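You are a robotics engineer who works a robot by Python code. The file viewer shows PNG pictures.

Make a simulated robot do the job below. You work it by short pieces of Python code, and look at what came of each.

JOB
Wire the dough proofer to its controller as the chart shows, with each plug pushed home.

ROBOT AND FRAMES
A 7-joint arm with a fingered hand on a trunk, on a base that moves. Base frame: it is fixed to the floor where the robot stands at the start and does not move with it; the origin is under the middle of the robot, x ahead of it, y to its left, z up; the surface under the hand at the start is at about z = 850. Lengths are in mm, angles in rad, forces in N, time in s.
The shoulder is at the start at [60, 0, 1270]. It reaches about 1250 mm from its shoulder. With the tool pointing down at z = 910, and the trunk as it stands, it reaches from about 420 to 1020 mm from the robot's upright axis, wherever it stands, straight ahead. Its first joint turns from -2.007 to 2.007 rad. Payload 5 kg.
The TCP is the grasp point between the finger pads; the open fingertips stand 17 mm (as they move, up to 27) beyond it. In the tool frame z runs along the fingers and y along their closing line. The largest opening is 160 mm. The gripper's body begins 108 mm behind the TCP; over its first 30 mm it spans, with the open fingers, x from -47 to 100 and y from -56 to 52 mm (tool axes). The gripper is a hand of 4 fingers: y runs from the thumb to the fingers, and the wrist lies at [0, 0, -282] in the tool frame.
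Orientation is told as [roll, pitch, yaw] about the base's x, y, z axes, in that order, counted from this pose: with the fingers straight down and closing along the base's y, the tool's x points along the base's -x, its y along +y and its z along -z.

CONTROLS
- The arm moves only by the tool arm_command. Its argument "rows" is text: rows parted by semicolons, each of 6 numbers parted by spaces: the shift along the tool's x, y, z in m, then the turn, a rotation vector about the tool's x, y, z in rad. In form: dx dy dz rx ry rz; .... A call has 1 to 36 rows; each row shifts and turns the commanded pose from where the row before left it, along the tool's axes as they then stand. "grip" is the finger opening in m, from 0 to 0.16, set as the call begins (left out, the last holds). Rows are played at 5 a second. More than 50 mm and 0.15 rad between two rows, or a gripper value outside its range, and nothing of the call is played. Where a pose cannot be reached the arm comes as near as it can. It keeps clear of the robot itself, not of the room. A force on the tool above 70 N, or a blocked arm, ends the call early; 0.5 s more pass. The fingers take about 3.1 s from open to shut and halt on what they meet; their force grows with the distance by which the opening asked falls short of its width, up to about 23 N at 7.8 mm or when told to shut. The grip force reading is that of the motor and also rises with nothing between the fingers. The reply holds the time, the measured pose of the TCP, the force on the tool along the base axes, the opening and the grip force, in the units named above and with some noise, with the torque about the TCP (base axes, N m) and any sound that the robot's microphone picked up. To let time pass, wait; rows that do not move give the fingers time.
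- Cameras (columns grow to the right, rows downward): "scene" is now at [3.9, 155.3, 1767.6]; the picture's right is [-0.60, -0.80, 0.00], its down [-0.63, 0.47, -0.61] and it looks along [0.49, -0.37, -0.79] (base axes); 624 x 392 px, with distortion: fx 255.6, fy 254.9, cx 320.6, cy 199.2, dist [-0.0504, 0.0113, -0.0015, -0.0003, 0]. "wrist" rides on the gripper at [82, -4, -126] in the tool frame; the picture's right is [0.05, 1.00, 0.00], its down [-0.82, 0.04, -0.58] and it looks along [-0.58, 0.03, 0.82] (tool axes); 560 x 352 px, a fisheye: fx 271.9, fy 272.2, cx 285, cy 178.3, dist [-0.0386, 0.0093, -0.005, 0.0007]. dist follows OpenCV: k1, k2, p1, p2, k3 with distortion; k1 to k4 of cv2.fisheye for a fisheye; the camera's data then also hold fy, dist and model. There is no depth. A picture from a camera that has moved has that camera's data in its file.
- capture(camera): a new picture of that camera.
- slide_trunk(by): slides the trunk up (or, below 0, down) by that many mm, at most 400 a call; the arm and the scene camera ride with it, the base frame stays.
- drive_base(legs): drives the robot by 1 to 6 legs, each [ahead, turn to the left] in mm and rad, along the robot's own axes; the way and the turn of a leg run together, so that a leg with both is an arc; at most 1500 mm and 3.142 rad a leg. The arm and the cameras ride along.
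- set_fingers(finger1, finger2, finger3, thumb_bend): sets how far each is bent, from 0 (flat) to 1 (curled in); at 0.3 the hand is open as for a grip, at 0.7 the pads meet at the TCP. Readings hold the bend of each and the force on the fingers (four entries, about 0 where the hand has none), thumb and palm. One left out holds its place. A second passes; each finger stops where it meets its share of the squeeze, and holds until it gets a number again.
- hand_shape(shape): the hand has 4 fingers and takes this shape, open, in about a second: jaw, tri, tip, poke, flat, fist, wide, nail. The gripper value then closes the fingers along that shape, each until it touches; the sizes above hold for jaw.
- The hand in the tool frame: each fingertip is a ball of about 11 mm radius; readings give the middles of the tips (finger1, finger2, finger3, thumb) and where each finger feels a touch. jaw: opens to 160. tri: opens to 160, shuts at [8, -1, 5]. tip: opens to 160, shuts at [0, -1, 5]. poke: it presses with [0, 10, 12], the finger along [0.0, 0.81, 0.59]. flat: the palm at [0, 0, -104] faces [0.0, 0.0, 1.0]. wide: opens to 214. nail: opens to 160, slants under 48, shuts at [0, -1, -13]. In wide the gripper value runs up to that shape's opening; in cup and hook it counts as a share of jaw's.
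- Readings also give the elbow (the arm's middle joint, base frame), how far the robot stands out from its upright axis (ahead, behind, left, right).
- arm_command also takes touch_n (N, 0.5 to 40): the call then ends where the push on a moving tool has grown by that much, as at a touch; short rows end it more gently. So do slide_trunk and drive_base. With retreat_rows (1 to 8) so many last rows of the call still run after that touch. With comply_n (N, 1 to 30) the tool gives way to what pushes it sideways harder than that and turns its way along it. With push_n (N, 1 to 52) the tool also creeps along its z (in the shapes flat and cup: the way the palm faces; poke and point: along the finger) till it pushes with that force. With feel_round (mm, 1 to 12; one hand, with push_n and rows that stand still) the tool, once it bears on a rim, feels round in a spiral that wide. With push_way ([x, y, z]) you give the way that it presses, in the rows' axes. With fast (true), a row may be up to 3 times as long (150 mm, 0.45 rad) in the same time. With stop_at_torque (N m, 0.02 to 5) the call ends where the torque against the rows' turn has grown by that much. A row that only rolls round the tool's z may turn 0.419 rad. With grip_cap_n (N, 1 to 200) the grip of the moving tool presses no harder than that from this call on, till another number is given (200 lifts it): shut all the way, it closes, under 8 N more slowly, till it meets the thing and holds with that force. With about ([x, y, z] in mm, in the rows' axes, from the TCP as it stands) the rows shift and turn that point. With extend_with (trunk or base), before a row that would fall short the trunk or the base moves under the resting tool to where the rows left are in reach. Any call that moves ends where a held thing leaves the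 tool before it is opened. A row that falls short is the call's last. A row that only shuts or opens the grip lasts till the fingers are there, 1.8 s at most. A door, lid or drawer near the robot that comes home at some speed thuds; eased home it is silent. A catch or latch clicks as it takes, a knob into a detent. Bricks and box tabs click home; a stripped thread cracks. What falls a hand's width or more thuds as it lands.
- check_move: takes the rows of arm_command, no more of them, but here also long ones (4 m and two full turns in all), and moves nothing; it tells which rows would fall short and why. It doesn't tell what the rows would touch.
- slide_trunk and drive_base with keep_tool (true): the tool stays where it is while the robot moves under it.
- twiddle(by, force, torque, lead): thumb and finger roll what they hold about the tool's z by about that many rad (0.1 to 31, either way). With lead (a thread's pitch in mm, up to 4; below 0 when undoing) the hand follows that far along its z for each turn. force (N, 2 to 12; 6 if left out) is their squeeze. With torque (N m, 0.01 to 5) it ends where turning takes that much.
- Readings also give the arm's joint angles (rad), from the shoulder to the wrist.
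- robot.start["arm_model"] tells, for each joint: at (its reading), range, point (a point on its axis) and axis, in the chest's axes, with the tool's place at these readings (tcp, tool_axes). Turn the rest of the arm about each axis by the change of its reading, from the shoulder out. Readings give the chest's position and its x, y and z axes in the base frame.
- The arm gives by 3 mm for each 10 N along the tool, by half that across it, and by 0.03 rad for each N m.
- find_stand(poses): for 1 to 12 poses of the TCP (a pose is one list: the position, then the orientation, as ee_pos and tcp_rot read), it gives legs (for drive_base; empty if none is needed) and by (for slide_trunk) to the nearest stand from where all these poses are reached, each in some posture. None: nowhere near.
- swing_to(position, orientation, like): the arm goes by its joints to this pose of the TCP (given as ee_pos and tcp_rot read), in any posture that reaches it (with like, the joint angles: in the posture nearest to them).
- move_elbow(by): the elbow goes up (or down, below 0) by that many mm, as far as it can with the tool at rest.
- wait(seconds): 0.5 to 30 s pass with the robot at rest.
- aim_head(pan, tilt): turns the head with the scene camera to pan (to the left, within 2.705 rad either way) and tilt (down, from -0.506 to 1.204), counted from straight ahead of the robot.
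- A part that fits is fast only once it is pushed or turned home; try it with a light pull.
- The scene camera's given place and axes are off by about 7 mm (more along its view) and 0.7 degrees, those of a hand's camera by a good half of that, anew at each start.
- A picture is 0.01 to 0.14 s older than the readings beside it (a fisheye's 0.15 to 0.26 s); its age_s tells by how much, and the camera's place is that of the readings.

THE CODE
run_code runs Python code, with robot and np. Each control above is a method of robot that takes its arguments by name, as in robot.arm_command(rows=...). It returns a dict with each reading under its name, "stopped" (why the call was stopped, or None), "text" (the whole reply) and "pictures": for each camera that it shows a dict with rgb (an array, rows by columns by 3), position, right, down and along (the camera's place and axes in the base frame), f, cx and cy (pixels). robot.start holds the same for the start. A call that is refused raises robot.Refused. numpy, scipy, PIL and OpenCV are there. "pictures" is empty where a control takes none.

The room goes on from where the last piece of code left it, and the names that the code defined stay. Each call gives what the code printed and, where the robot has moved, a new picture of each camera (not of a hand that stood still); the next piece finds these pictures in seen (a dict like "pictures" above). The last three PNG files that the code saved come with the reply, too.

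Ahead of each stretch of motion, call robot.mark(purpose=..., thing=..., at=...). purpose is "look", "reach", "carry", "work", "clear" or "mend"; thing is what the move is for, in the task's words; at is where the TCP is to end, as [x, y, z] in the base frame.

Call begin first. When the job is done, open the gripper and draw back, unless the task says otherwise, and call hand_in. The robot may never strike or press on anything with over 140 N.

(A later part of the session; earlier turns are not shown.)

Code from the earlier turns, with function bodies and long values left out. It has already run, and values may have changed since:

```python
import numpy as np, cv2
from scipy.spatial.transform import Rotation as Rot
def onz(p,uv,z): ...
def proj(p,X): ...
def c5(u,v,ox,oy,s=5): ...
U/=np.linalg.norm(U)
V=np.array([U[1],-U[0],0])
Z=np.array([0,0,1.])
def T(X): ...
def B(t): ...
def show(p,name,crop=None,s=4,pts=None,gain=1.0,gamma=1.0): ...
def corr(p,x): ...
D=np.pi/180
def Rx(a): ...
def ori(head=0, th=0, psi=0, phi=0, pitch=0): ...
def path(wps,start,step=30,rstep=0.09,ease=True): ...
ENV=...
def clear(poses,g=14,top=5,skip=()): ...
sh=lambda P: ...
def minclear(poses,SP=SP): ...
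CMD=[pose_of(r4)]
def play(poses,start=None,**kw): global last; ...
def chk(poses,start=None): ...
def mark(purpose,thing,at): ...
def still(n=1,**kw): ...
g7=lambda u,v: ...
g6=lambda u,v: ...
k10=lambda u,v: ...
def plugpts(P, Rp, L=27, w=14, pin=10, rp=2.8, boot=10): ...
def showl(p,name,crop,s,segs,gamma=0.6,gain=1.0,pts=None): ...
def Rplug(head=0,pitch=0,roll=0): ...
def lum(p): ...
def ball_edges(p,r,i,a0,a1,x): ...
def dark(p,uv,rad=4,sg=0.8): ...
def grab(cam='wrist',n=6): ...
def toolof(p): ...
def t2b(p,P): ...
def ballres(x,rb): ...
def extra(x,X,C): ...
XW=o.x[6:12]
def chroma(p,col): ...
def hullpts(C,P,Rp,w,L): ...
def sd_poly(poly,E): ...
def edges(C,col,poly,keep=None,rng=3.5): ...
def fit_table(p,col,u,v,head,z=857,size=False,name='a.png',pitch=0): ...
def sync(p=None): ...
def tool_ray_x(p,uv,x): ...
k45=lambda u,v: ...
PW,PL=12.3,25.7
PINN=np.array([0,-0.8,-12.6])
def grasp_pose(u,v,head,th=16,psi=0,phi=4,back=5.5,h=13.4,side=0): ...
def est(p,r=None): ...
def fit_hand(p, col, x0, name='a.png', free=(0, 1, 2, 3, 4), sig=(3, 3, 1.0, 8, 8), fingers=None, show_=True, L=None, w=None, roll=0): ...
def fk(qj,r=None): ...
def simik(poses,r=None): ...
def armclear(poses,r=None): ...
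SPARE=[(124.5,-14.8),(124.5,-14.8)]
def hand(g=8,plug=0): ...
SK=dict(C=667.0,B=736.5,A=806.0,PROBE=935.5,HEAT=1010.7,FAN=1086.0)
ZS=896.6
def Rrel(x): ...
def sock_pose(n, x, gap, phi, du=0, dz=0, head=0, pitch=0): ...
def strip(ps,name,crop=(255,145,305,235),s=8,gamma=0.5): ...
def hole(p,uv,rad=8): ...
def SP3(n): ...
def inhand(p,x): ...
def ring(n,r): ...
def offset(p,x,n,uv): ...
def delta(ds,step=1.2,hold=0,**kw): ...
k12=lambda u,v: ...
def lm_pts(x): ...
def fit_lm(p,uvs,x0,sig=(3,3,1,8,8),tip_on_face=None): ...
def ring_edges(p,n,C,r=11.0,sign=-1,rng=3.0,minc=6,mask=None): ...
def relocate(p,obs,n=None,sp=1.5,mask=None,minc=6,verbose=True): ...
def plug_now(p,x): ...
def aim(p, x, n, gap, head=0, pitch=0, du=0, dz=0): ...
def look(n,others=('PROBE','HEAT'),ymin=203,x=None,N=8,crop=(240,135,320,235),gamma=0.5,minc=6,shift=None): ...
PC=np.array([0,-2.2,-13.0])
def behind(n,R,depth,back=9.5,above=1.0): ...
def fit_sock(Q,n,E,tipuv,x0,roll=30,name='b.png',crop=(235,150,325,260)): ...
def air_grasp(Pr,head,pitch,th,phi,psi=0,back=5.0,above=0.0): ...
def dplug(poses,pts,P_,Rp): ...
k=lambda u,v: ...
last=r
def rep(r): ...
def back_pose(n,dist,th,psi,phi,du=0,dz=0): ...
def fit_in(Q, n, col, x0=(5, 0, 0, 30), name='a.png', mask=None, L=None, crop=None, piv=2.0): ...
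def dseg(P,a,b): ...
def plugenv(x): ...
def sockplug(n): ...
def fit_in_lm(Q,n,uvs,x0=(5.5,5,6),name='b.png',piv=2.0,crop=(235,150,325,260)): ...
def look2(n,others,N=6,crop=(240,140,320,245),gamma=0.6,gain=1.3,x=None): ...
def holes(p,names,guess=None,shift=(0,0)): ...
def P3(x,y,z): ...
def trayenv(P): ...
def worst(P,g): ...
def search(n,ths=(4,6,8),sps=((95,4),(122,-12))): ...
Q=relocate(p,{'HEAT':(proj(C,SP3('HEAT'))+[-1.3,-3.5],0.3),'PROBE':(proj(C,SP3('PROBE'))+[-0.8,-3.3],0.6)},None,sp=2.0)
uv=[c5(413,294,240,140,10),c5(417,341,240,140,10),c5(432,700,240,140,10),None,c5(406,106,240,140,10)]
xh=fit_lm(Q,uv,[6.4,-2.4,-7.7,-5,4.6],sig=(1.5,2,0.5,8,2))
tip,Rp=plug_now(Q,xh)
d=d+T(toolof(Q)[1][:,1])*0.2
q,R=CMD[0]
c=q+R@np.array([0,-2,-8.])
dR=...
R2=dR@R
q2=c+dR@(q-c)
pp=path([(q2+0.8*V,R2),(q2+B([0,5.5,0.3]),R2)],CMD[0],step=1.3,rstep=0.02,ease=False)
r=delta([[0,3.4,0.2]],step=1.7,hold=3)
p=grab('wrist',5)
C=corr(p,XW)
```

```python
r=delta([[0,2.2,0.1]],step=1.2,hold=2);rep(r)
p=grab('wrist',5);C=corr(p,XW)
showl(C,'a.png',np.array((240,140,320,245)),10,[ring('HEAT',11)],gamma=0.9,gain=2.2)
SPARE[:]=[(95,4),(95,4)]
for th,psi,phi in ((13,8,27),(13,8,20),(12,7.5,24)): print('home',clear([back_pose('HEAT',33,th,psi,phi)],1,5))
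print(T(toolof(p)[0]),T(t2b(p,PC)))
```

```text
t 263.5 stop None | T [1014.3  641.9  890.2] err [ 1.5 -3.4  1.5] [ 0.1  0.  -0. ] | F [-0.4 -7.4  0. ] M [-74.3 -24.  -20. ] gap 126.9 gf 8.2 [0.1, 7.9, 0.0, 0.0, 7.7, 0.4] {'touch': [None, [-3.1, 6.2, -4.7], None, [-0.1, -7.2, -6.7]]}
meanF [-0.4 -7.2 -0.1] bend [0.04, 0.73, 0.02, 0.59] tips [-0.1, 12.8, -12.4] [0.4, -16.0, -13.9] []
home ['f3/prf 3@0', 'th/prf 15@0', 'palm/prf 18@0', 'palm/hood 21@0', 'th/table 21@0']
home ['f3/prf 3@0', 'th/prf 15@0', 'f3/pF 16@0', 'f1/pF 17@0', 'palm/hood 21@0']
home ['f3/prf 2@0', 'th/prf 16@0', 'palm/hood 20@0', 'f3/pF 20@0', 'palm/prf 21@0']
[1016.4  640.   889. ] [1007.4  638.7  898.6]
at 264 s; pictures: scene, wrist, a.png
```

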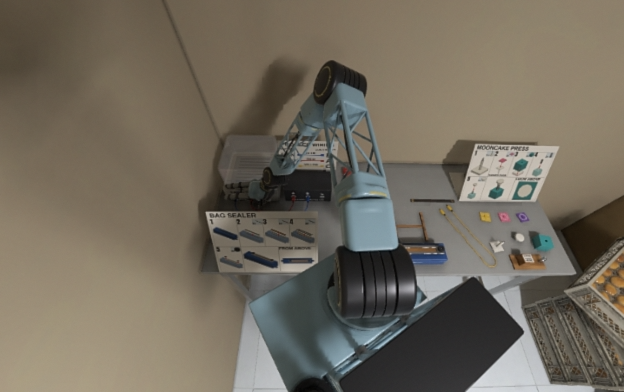

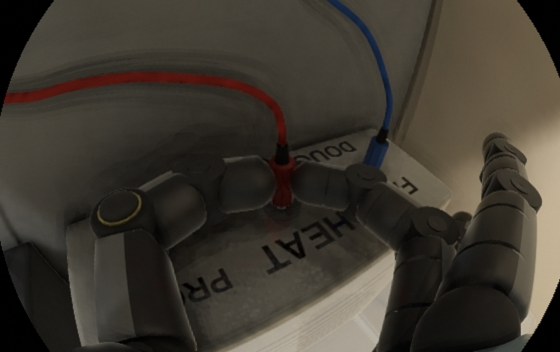

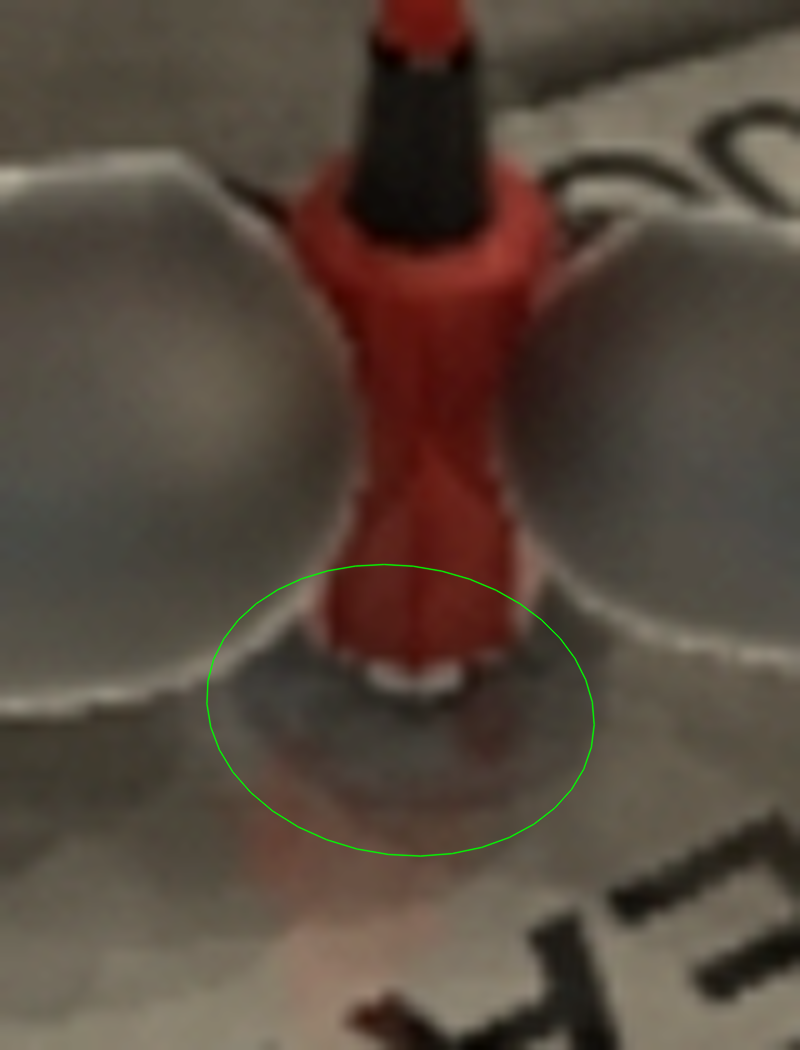

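```python
Q=relocate(p,{'HEAT':(proj(C,SP3('HEAT'))+[1.7,-3.8],0.4)},None,sp=1.5)
q,R=toolof(Q);print(T(t2b(Q,PC)))
CMD[0]=(q+3.2*V,R)
SPARE[:]=[(126,-16),(126,-16)]
w=back_pose('HEAT',41,12.5,7.5,27,du=-4,dz=-4)
pp=path([(q+B([0,-9,-0.5]),R),w],(q,R),step=4.5,rstep=0.04);print(len(pp),clear(pp,16,5))
mark('work','red plug in socket HEAT: fingertips behind its body',T(w[0]))
r=play([(q+0.3*V,R)]*3+pp+[pp[-1]]*2,grip=0.018);rep(r)
p=grab('wrist',8);C=corr(p,XW)
showl(C,'a.png',np.array((235,150,325,260)),10,[ring('HEAT',11)],gamma=0.9,gain=2.2)
c=proj(C,SP3('PROBE')).astype(int);print(c,T(t2b(p,PC)))
showl(C,'c.png',np.array((c[0]-35,c[1]-35,c[0]+35,c[1]+35)),8,[ring('PROBE',11),ring('PROBE',3.2)],gamma=0.9,gain=2)
```

```text
reloc [-1.5  1.5  0.9] [-0.2 -0.2 -0.3] res [-0.   0.1] ring n 0 mean 0.00 rms 0.00
[1005.9  640.2  899.5]
9 ['palm/hood 3@0', 'palm/prf 4@0', 'f3/hood 8@0', 'th/prf 9@0', 'f3/prf 13@0']
t 266.5 stop None | T [1016.   623.8  881.3] err [ 1.2 -1.  -1.1] [-0.2  0.   0.2] | F [-0.3  1.   0.2] M [  8.5  -5.3 -20. ] gap 17.6 gf 0.0 [0.0, 0.1, 0.0, 0.1, 0.0, 0.0] {}
meanF [-0.   0.2  0.3] bend [0.01, 0.71, 0.03, 0.56] tips [-0.1, 18.8, -11.0] [0.1, -21.8, -14.2] []
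[156 267] [1007.4  622.6  890.7]
at 266 s; pictures: scene, wrist, a.png, c.png
```

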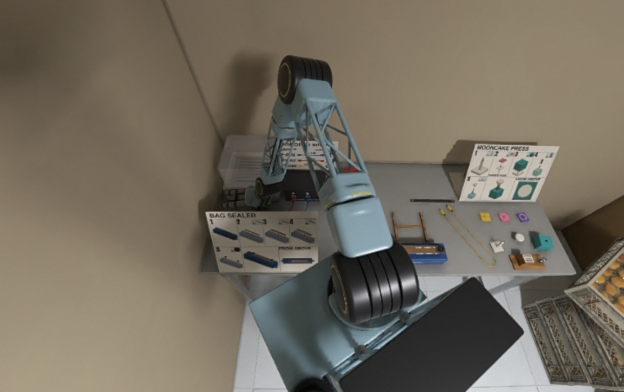

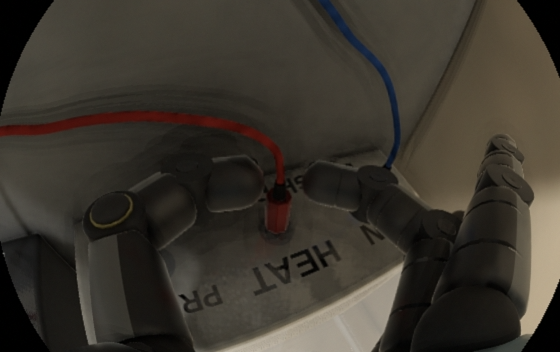

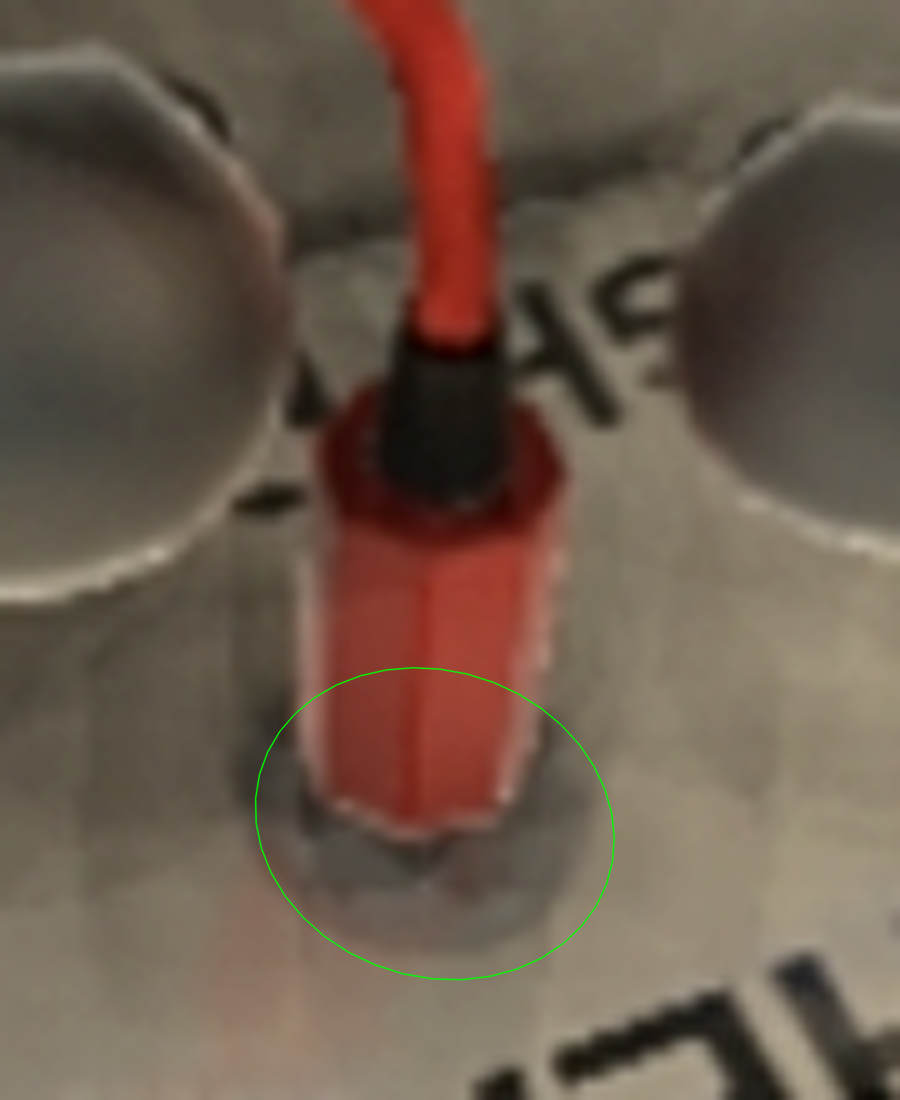

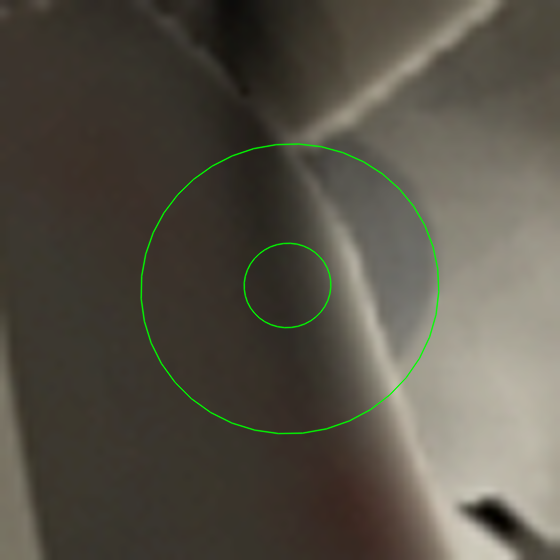

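```python
Q=relocate(p,{'HEAT':(proj(C,SP3('HEAT'))+[-1.9,-2.7],0.4),'PROBE':(proj(C,SP3('PROBE'))+[-0.3,-2.8],0.7)},None,sp=2.0)
uv=[c5(445,503,235,150,10),c5(438,548,235,150,10),c5(415,833,235,150,10),c5(456,346,235,150,10)]
xs,P_,Rp=fit_in_lm(Q,'HEAT',uv)
def boot_off(Q,P_,Rp):
    q,R=toolof(Q);bt=(P_-8.5*Rp[:,0]-q)@R;d=bt-np.array([-1.0,-2.8,-13.0]);d[1]*=0.5
    print('rear',T(P_),'boot in tool',bt,'move',T(R@d));return T(R@d)
d=boot_off(Q,P_,Rp)
```

```text
reloc [-0.  -0.7  2.3] [ 0.3 -0.4 -0.2] res [ 0.3  0.4 -0.4 -0.5] ring n 0 mean 0.00 rms 0.00
gap,head,pitch [4.49, 3.78, 7.09] +- [0.9 0.7 1.2] res [-0.2 -0.   0.3 -0.3  0.1 -0.  -0.1  0.3]
rear [1008.6  633.4  892.6] boot in tool [ -2.6  -2.6 -10.8] move [ 1.1  2.  -1.5]
at 266 s; pictures: b.png
```

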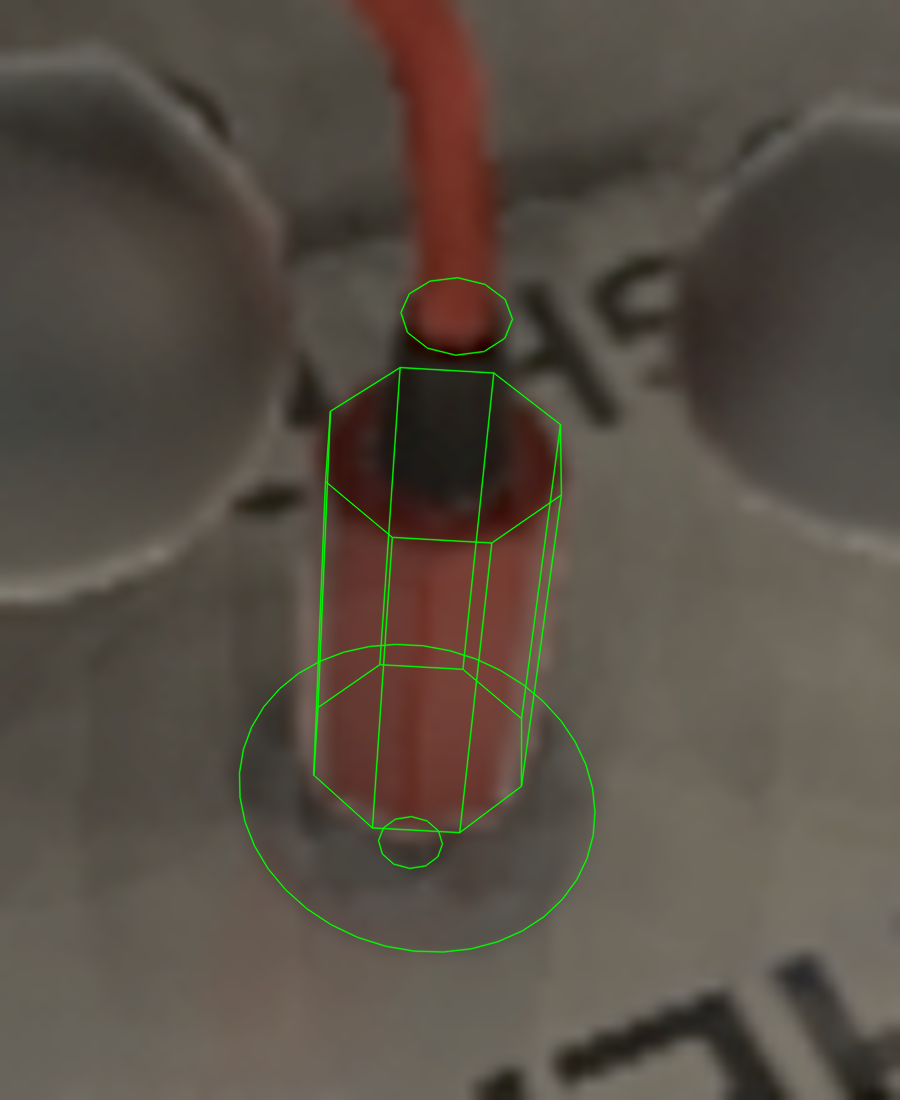

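```python
def push_home(n,Q,d,what,dist=11.5):
    CMD[0]=toolof(Q)
    r=delta([d],step=2.5,hold=4,grip=0.0,grip_cap_n=200);rep(r)
    q,R=CMD[0];mid=T(q+R@np.array([0,-3.0,-13.4]));e=np.array([SK[n],0,ZS])-mid;e[1]=0;print(mid,e)
    mark('work',what,T(q)+e+[0,dist,0])
    r=delta([0.8*e+[0,1.8,0],e+[0,4.5,0],e+[0,dist,0]],step=1.7,hold=3,touch_n=22);rep(r)
    p=grab('wrist',6);show(p,'w.png',(235,150,325,260),8,gamma=0.9,gain=2.2);return r
r=push_home('HEAT',Q,d-[0,0.5,0],'red plug home into socket HEAT')
```

```text
t 267.9 stop None | T [1015.9  624.9  880.2] err [-0.6 -1.1 -1.2] [ 0.  -0.1  0. ] | F [ 0.4 -0.  -0.5] M [ -2.2 -22.2  20. ] gap 0.9 gf 22.7 [0.0, 14.8, 0.0, 0.0, 16.7, 0.1] {'touch': [None, [-1.2, 1.6, -13.9], None, [-1.8, -4.0, -13.7]]}
meanF [ 0.2 -0.4 -0.1] bend [0.12, 0.75, 0.12, 0.86] tips [0.4, 9.1, -12.3] [0.4, -14.4, -15.0] []
[1007.6  623.5  891.5] [3.1 0.  5.1]
t 270.5 stop None | T [1017.6  630.1  883.5] err [-2.1 -7.4 -3. ] [ 0.2 -0.1 -0.1] | F [ -2.  -13.2  -1.3] M [ -65.4   65.  -190. ] gap 1.0 gf 22.8 [0.0, 15.7, 0.1, 0.1, 22.6, 0.0] {'touch': [None, [-0.7, 2.5, -14.1], None, [-3.1, -4.7, -14.1]]}
meanF [ -1.8 -12.7  -1.8] bend [0.19, 0.75, 0.26, 0.87] tips [0.4, 9.1, -12.3] [0.4, -14.4, -15.0] ['heard: snap']
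at 271 s; pictures: scene, wrist, w.png
```

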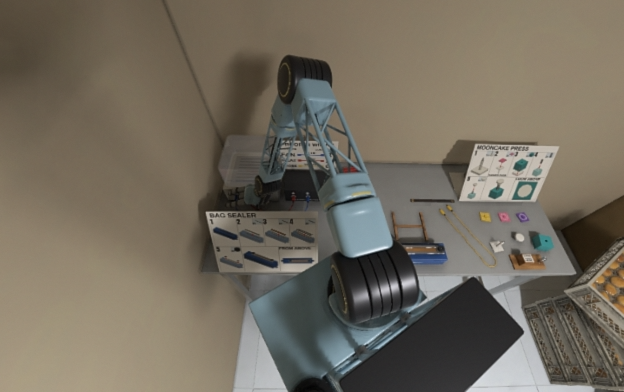

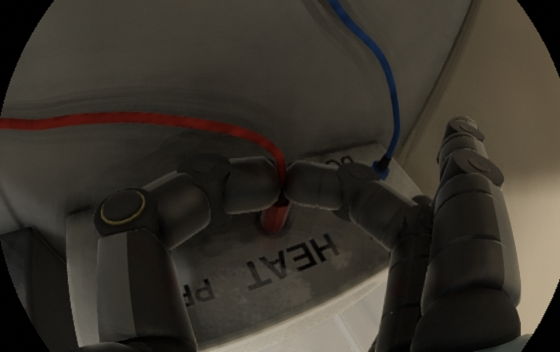

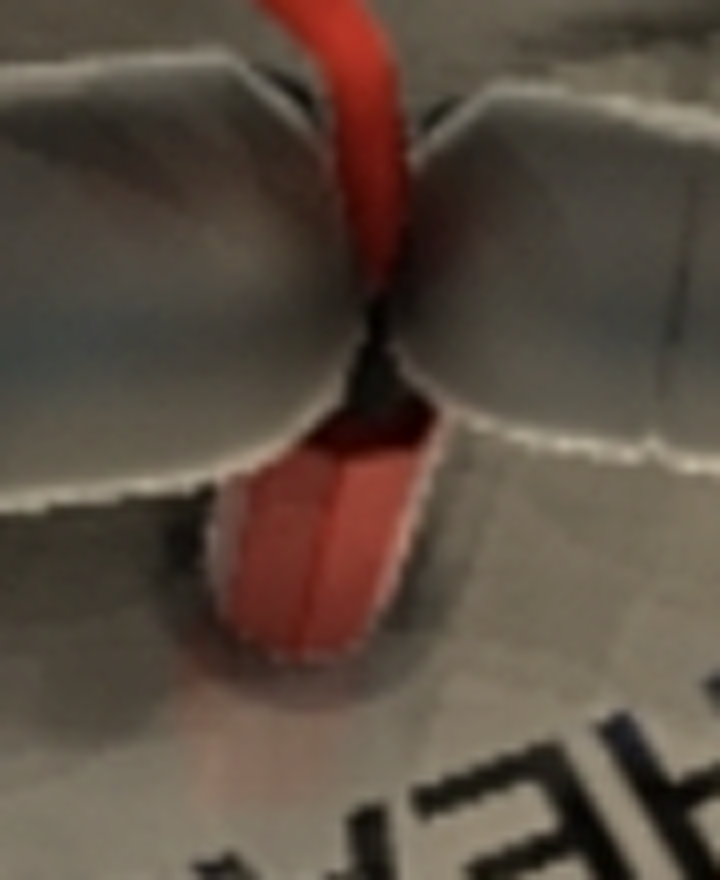

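```python
r=delta([[-1,-9.3,-1.0]],step=2.2,hold=3);rep(r)
p=grab('wrist',4);show(p,'w.png',(235,150,325,260),6,gamma=0.9,gain=2.2)
SPARE[:]=[(126,-16),(126,-16)];ENV['pH']=sockplug('HEAT')
q0,R0_=CMD[0]
g=grasp_pose(15,624,30,th=5,psi=0,phi=3,back=10,h=17)
hov=(g[0]+65*Z,g[1])
w1=(q0+1.0*V,R0_)
w2=(q0-30*R0_[:,2]-3*V,R0_)
w3=(B([880,600,965]),ori(3,10,0,14))
w4=(B([600,610,1000]),ori(6,7,0,6))
w5=(B([200,630,985]),ori(22,5,0,3))
pp=path([w2,w3,w4,w5,hov],w1,step=38,rstep=0.09)
print(len(pp),clear([w1]+pp,15,7));print(armclear(pp));chk(pp+[g],w1)
print(clear([g],19,6))
```

```text
t 272.2 stop None | T [1017.8  630.9  883.3] err [-0.9  2.7 -2.2] [ 0.1 -0.1 -0.1] | F [ 0.6  5.2 -0.3] M [105.   16.4 -10. ] gap 0.0 gf 22.7 [0.0, 13.9, 0.0, 0.0, 17.9, 0.0] {'touch': [None, [-0.2, 1.8, -13.0], None, [-1.9, -4.0, -14.5]]}
meanF [-0.7  5.4 -0.9] bend [0.19, 0.75, 0.26, 0.87] tips [0.4, 9.1, -12.3] [0.4, -14.4, -15.0] []
30 ['th/pH 4@0', 'f2/pH 5@0', 'f3/prf 17@0', 'th/table 17@0', 'th/prf 18@0', 'palm/prf 19@0', 'palm/hood 24@0']
([('card', (50, 1)), ('hood', (64, 0)), ('lever', (93, 13))], [1.76, 1.35, 0.58, 1.3, -0.75, 0.73, -2.52], array([ 131.1,  311.9, 1520.1]))
every row is in reach
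fingertips at the last pose, as now bent (base frame): [[519.0, -217.0, 856.0], [544.0, -312.0, 868.0], [579.0, -226.0, 859.0], [543.0, -335.0, 870.0]]
['th/table 5@0', 'f2/table 6@0', 'f1/table 13@0', 'f3/table 19@0', 'th/moon 21@0', 'palm/moon 56@0']
at 272 s; pictures: scene, wrist, w.png
```

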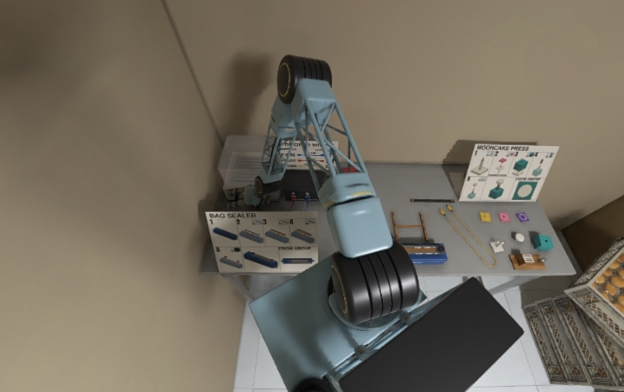

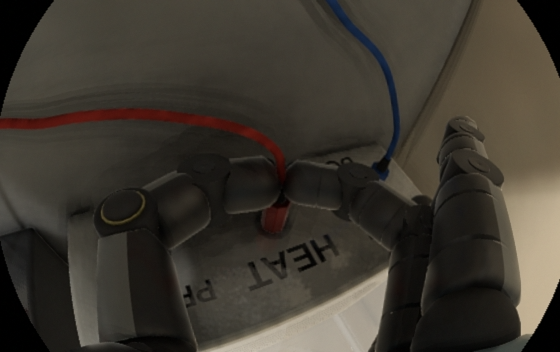

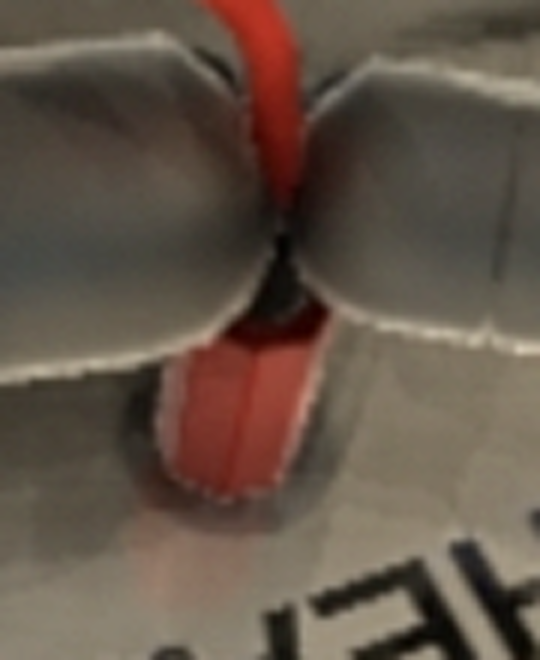

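```python
mark('clear','red plug in socket HEAT',T(w2[0]))
r=play([(q0+2*V,R0_)]*3+pp[:2],grip=0.019)
mark('reach','yellow plug',T(g[0]))
r=play(pp[2:]+[pp[-1]]*2);rep(r)
p=grab('wrist',8);show(p,'w.png',None,3,gamma=0.7)
ps=grab('scene',8); show(ps,'s.png',(200,130,460,290),6,gamma=0.8)
```

```text
t 274.4 stop None | T [999.8 615.7 916.6] err [ 0.  -1.4  1. ] [ 0.2 -0.   0.3] | F [-0.4 -0.6  0.7] M [ 5.3  8.5 10. ] gap 19.9 gf 0.2 [0.0, 0.1, 0.0, 0.1, 0.1, 0.0] {}
t 280.8 stop None | T [ 18.6 631.7 922. ] err [-2.9 -0.6  1.7] [ 0.  -0.1 -0.1] | F [0.3 0.6 0.5] M [  8.5  -5.3 -10. ] gap 19.9 gf 0.0 [0.0, 0.1, 0.0, 0.0, 0.0, 0.1] {}
meanF [-0.3  0.2 -0.1] bend [0.02, 0.71, 0.03, 0.56] tips [-0.3, 19.7, -11.5] [0.3, -20.5, -13.7] []
at 281 s; pictures: scene, wrist, w.png, s.png
```

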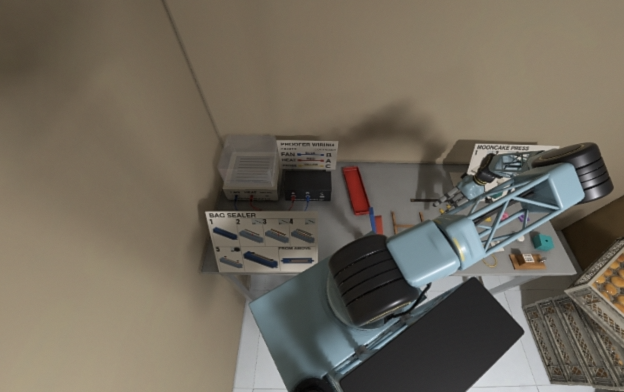

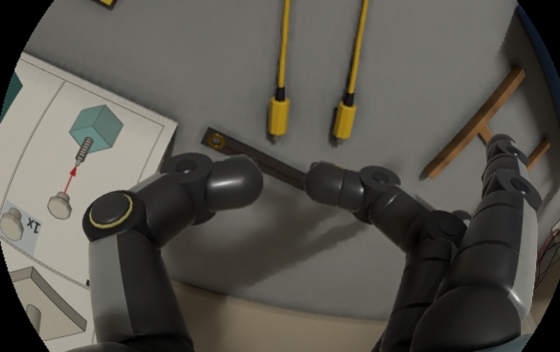

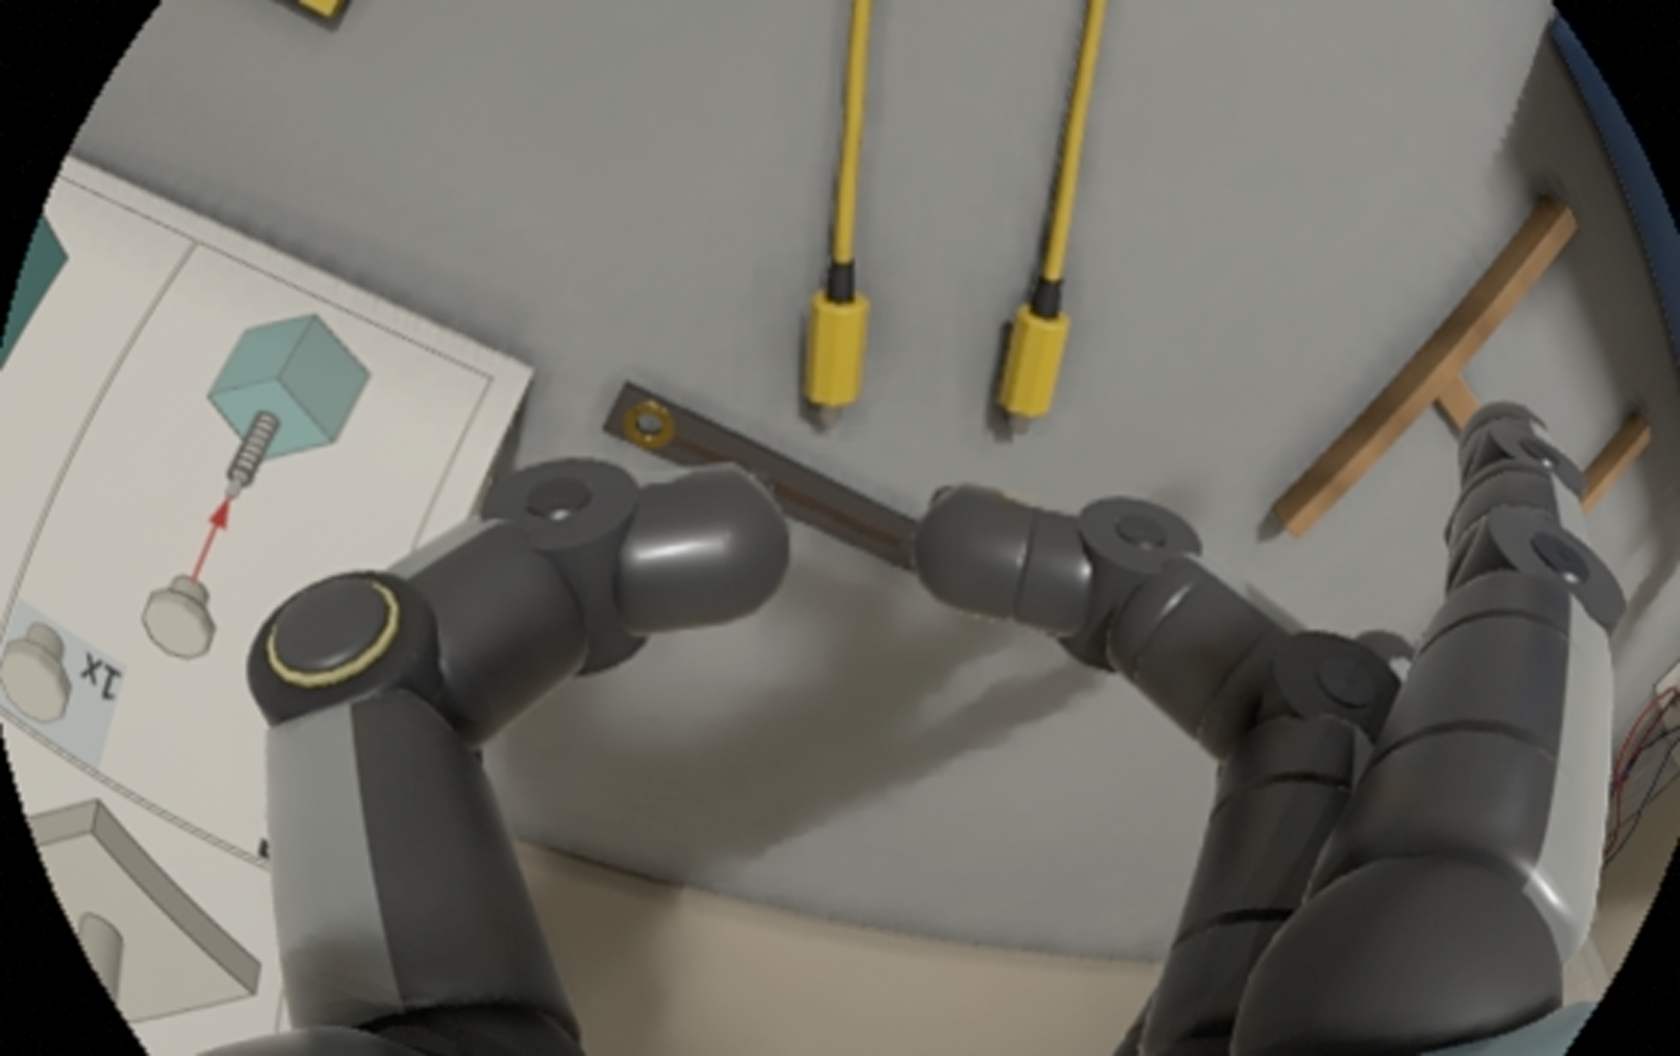

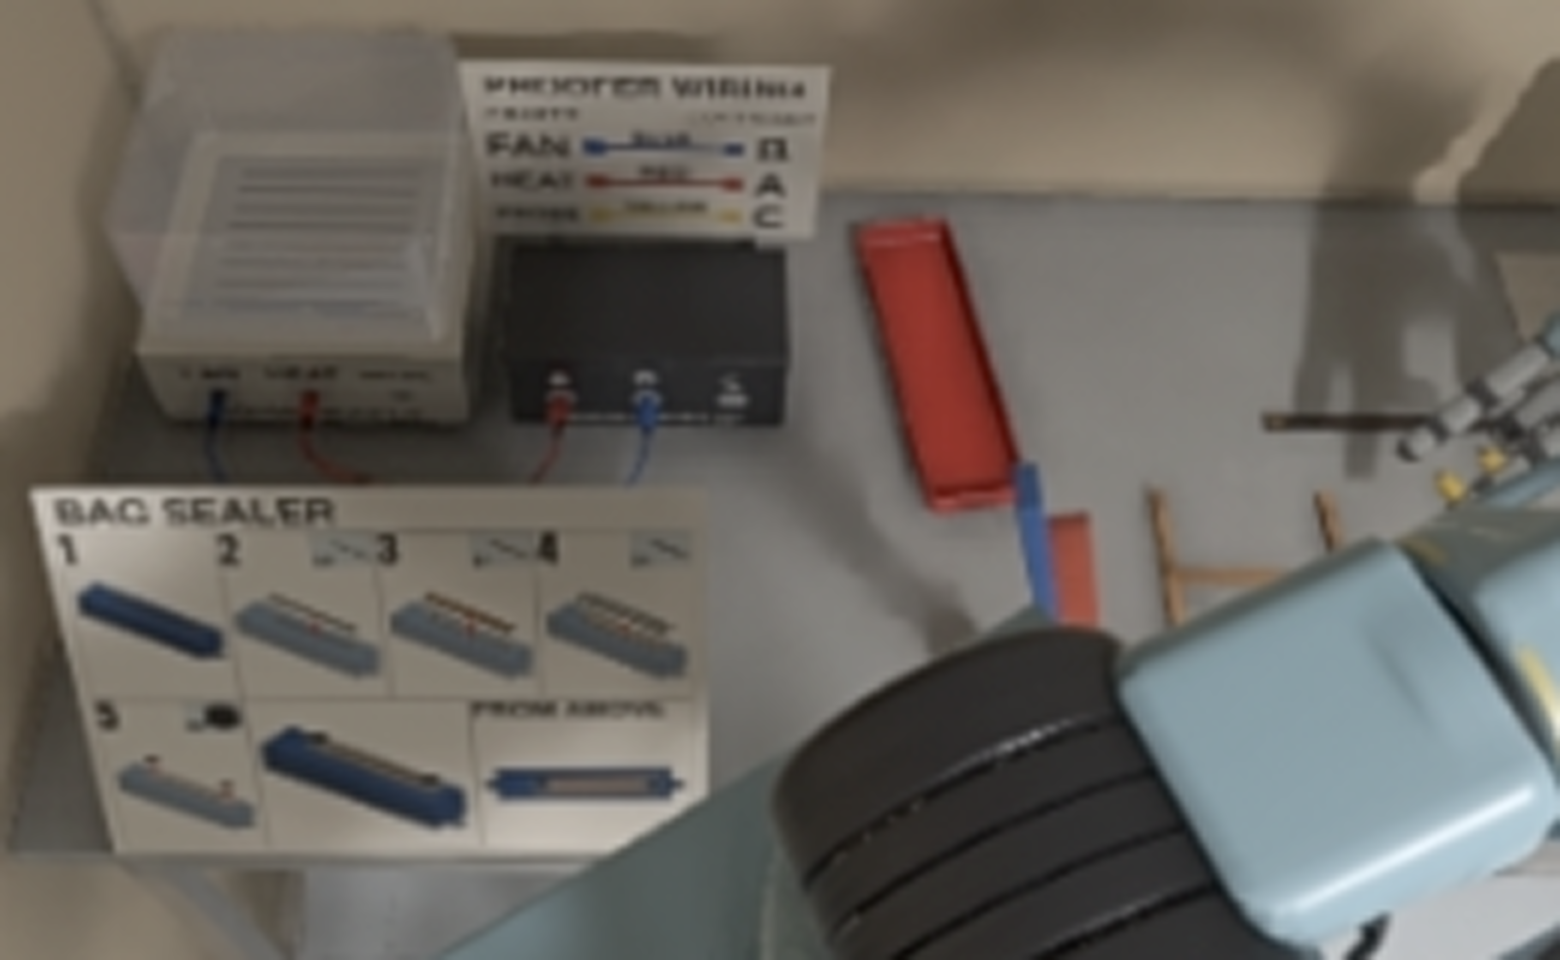

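```python
p=grab('wrist',8)
show(p,'w.png',None,2,gamma=0.8)
show(p,'z.png',(230,20,400,190),6,gamma=0.8)
ps=grab('scene',4)
show(ps,'s.png',None,2,gamma=0.8)
print(p['r']['text'])
```

```text
taken
at 281 s; pictures: w.png, z.png, s.png
```

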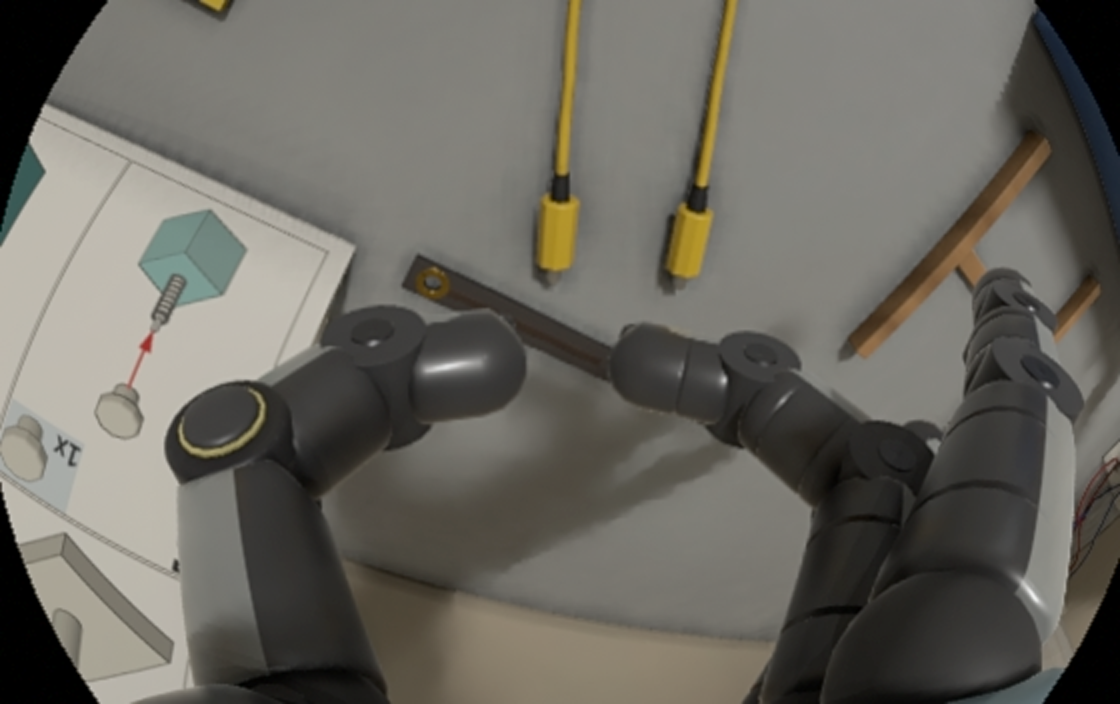

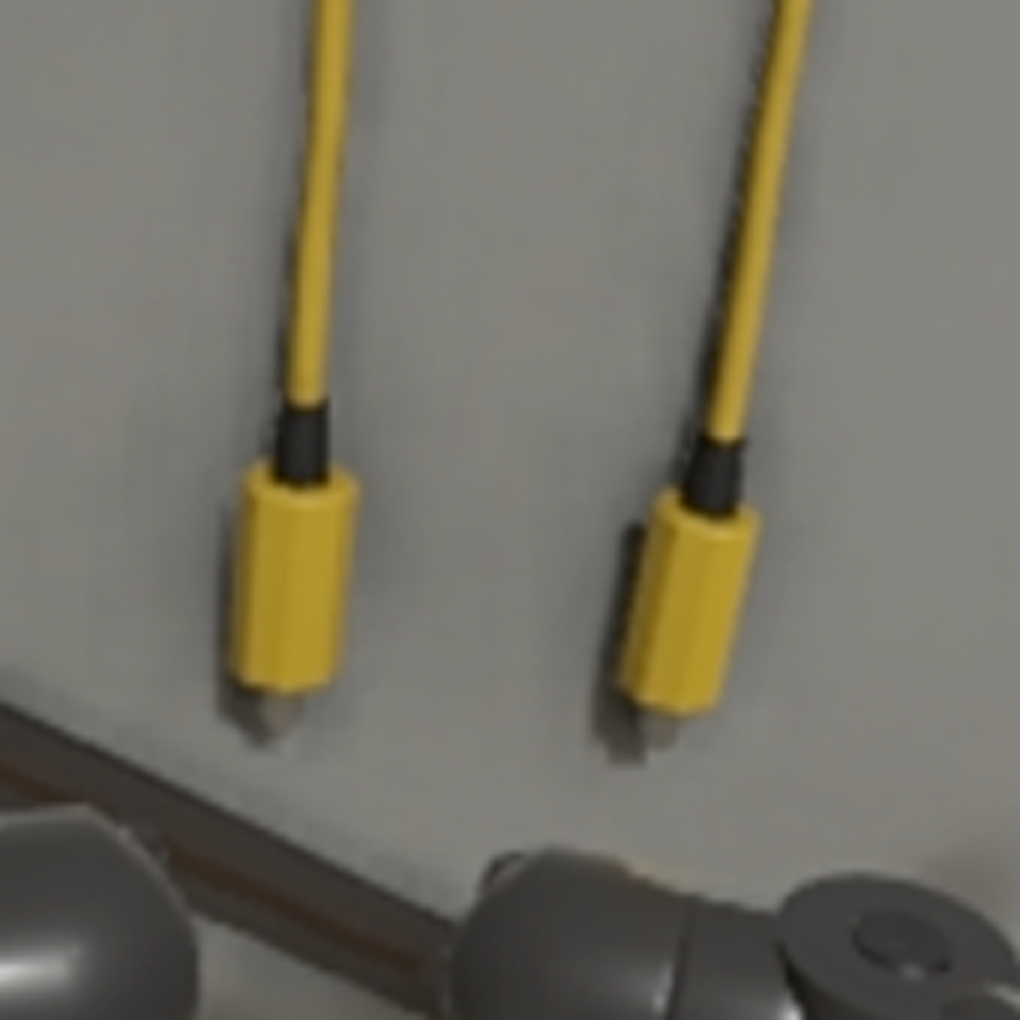

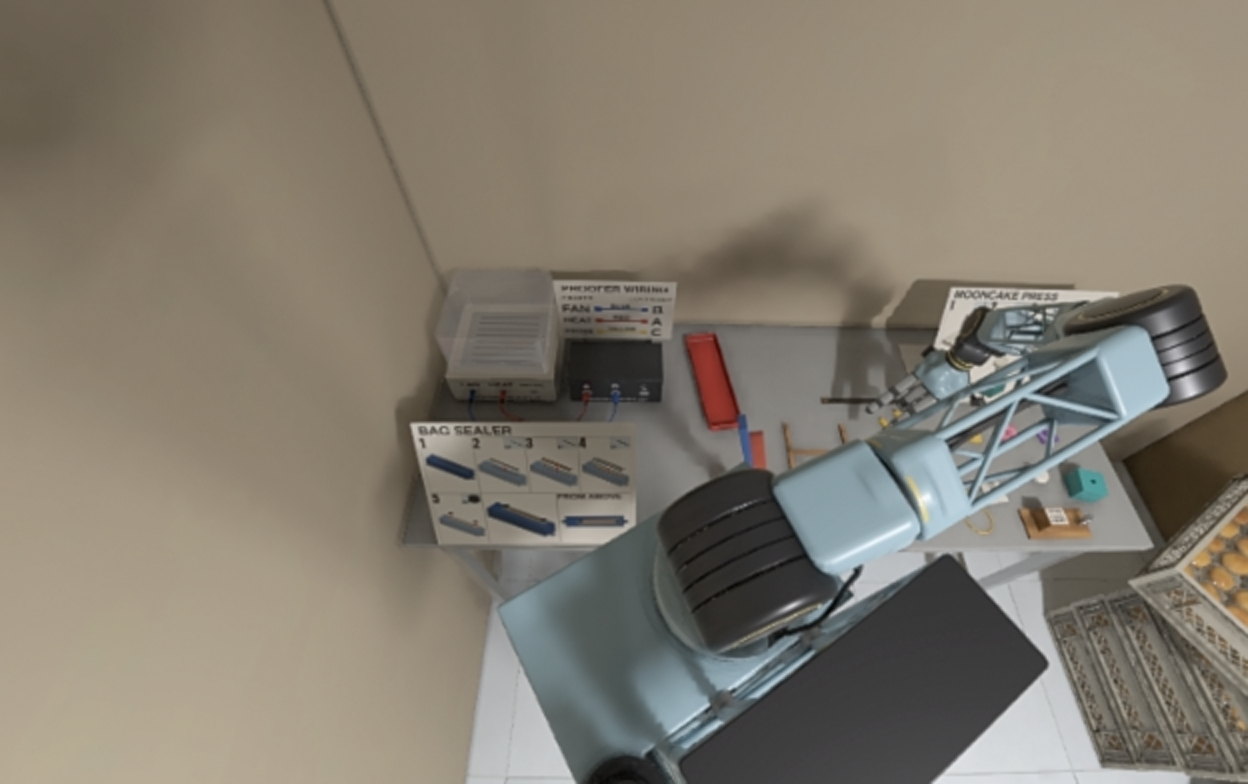

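```python
C=corr(p,XW)
for px in [(280,100),(348,106)]:
    print(T(onz(C,px,857)))
a=T(onz(C,(280,100),857));b=T(onz(C,(348,106),857))
y2=fit_table(p,'yellow',a[0],a[1],29,name='a.png')
y1=fit_table(p,'yellow',b[0],b[1],29,name='b.png')
print(SPARE,PINN,PC,PL,PW)
r=p['r'];print({k:r[k] for k in r if k not in('pictures','text')})
```

```text
[ 13.5 622.9 857. ]
[ 58.3 599.3 857. ]
fit [13.21, 622.71, 28.42, 12.3, 25.7] n 57 rms 0.32
fit [57.29, 598.72, 28.85, 12.28, 25.7] n 56 rms 0.44
[(126, -16), (126, -16)] [  0.   -0.8 -12.6] [  0.   -2.2 -13. ] 25.7 12.3
{'stopped': None, 'taken': ''}
at 281 s; pictures: a.png, b.png
```

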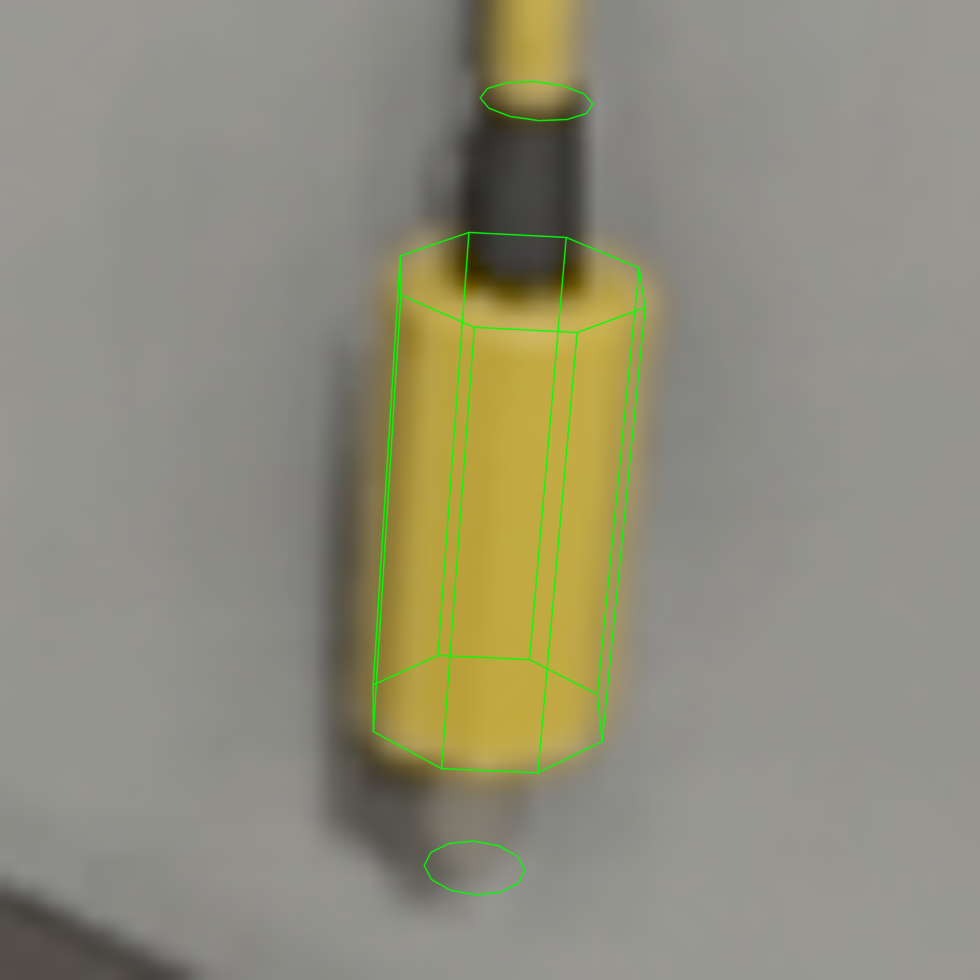

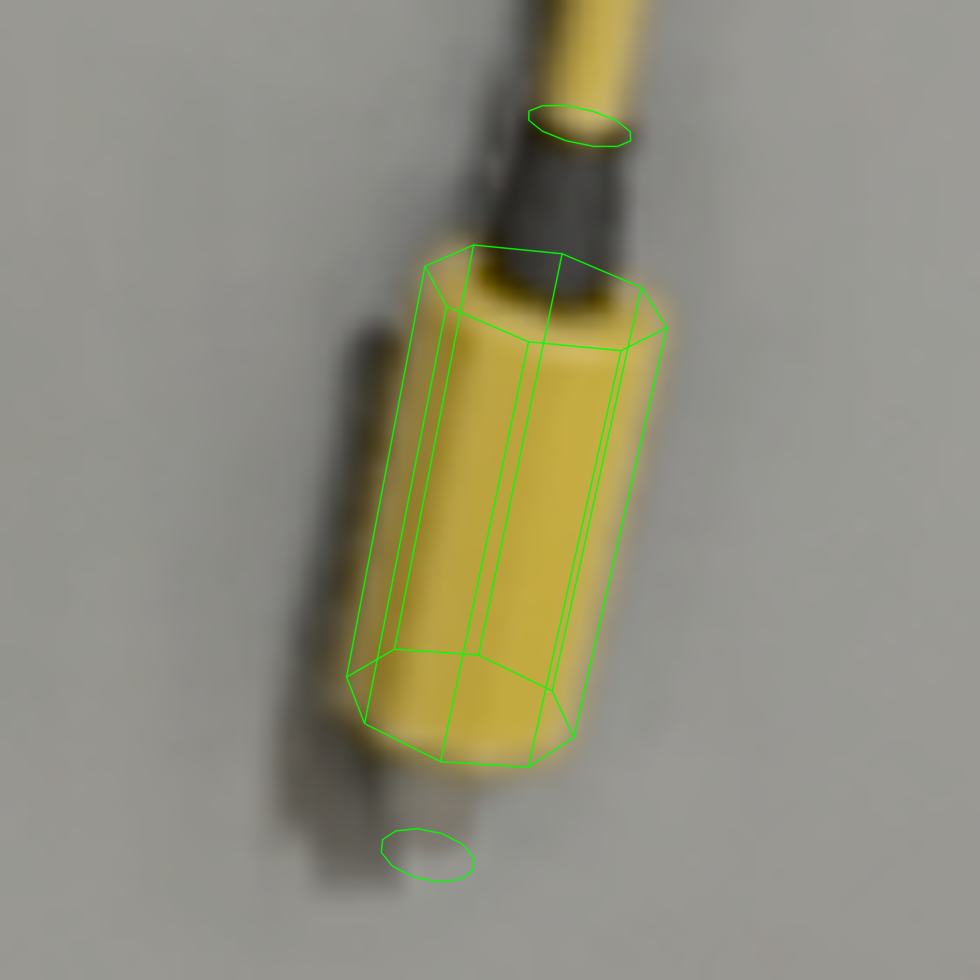

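```python
print({k:last[k] for k in last if k not in('pictures','text')})
ENV['y1']=plugenv(y1)
SPARE[:]=[(124,-14),(124,-14)]
for sh in (0,6,10,12,14,16):
    hd=y2[2];Rp=Rplug(hd);o=T(-sh*Rp[:,1])
    G=grasp_pose(y2[0]+o[0],y2[1]+o[1],hd,5.5,0,2.5,4.8,9,side=0.6)
    print(sh,clear([G],18,top=5))
for h in (14,15,16,17):
    G=grasp_pose(y2[0],y2[1],y2[2],5.5,0,3,10,h)
    print('drag',h,clear([G],18,top=4),clear([G],10,top=4))
```

```text
{'stopped': None, 'time': 280.8, 'ee_pos': [543.9, -321.9, 922.0], 'tcp_rot': [0.051, -0.086, -0.046], 'ft_force': [0.7, -0.1, 0.5], 'mean force': [0.06, -0.37, -0.1], 'ft_torque': [0.0, 0.01, -0.01], 'finger_gap': 19.9, 'finger_force': 0.0, 'shape': 'nail', 'bend': [0.02, 0.71, 0.03, 0.56], 'finger forces': [0.0, 0.1, 0.0, 0.0, 0.0, 0.1], 'fingertips': [[30.2, 125.3, -15.5], [-0.3, 19.7, -11.5], [-30.1, 121.8, -13.2], [0.3, -20.5, -13.7]], 'joint angles': [1.749, 1.342, 0.559, 1.307, -0.726, 0.726, -2.524], 'elbow': [339.4, -55.5, 1522.0], "joints allow a turn about the tool's z of": [6.283, -0.524], 'trunk travel left (down, up)': [-804.0, 186.0], 'robot x, y, heading': [340.0, 433.6, 0.004], 'stands out': [310.0, 310.0, 350.0, 847.0], 'chest position': [342.1, 433.6, 1447.2], 'chest axes': [[1.0, -0.0012, 0.0], [0.0012, 1.0, 0.0003], [0.0, -0.0003, 1.0]], 'head pan, tilt': [-0.552, 1.0]}
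Traceback (most recent call last):
  File "code161", line 7, in <module>
    print(sh,clear([G],18,top=5))
             ~~~~~^^^^^^^^^^^^^^
  File "code14", line 65, in clear
    d=(f(P)-S[:,3]).min()
       ~^^^
  File "code16", line 9, in <lambda>
    ENV.update(card=lambda P:dslab(sh(P),684,1108,(378,858),(527,1117),3),foot=lambda P:dbox(sh(P),(685,378,850),(1108,569,857)),
                                   ~~^^^
TypeError: 'int' object is not callable
at 281 s; pictures: none, as the robot has not moved
```

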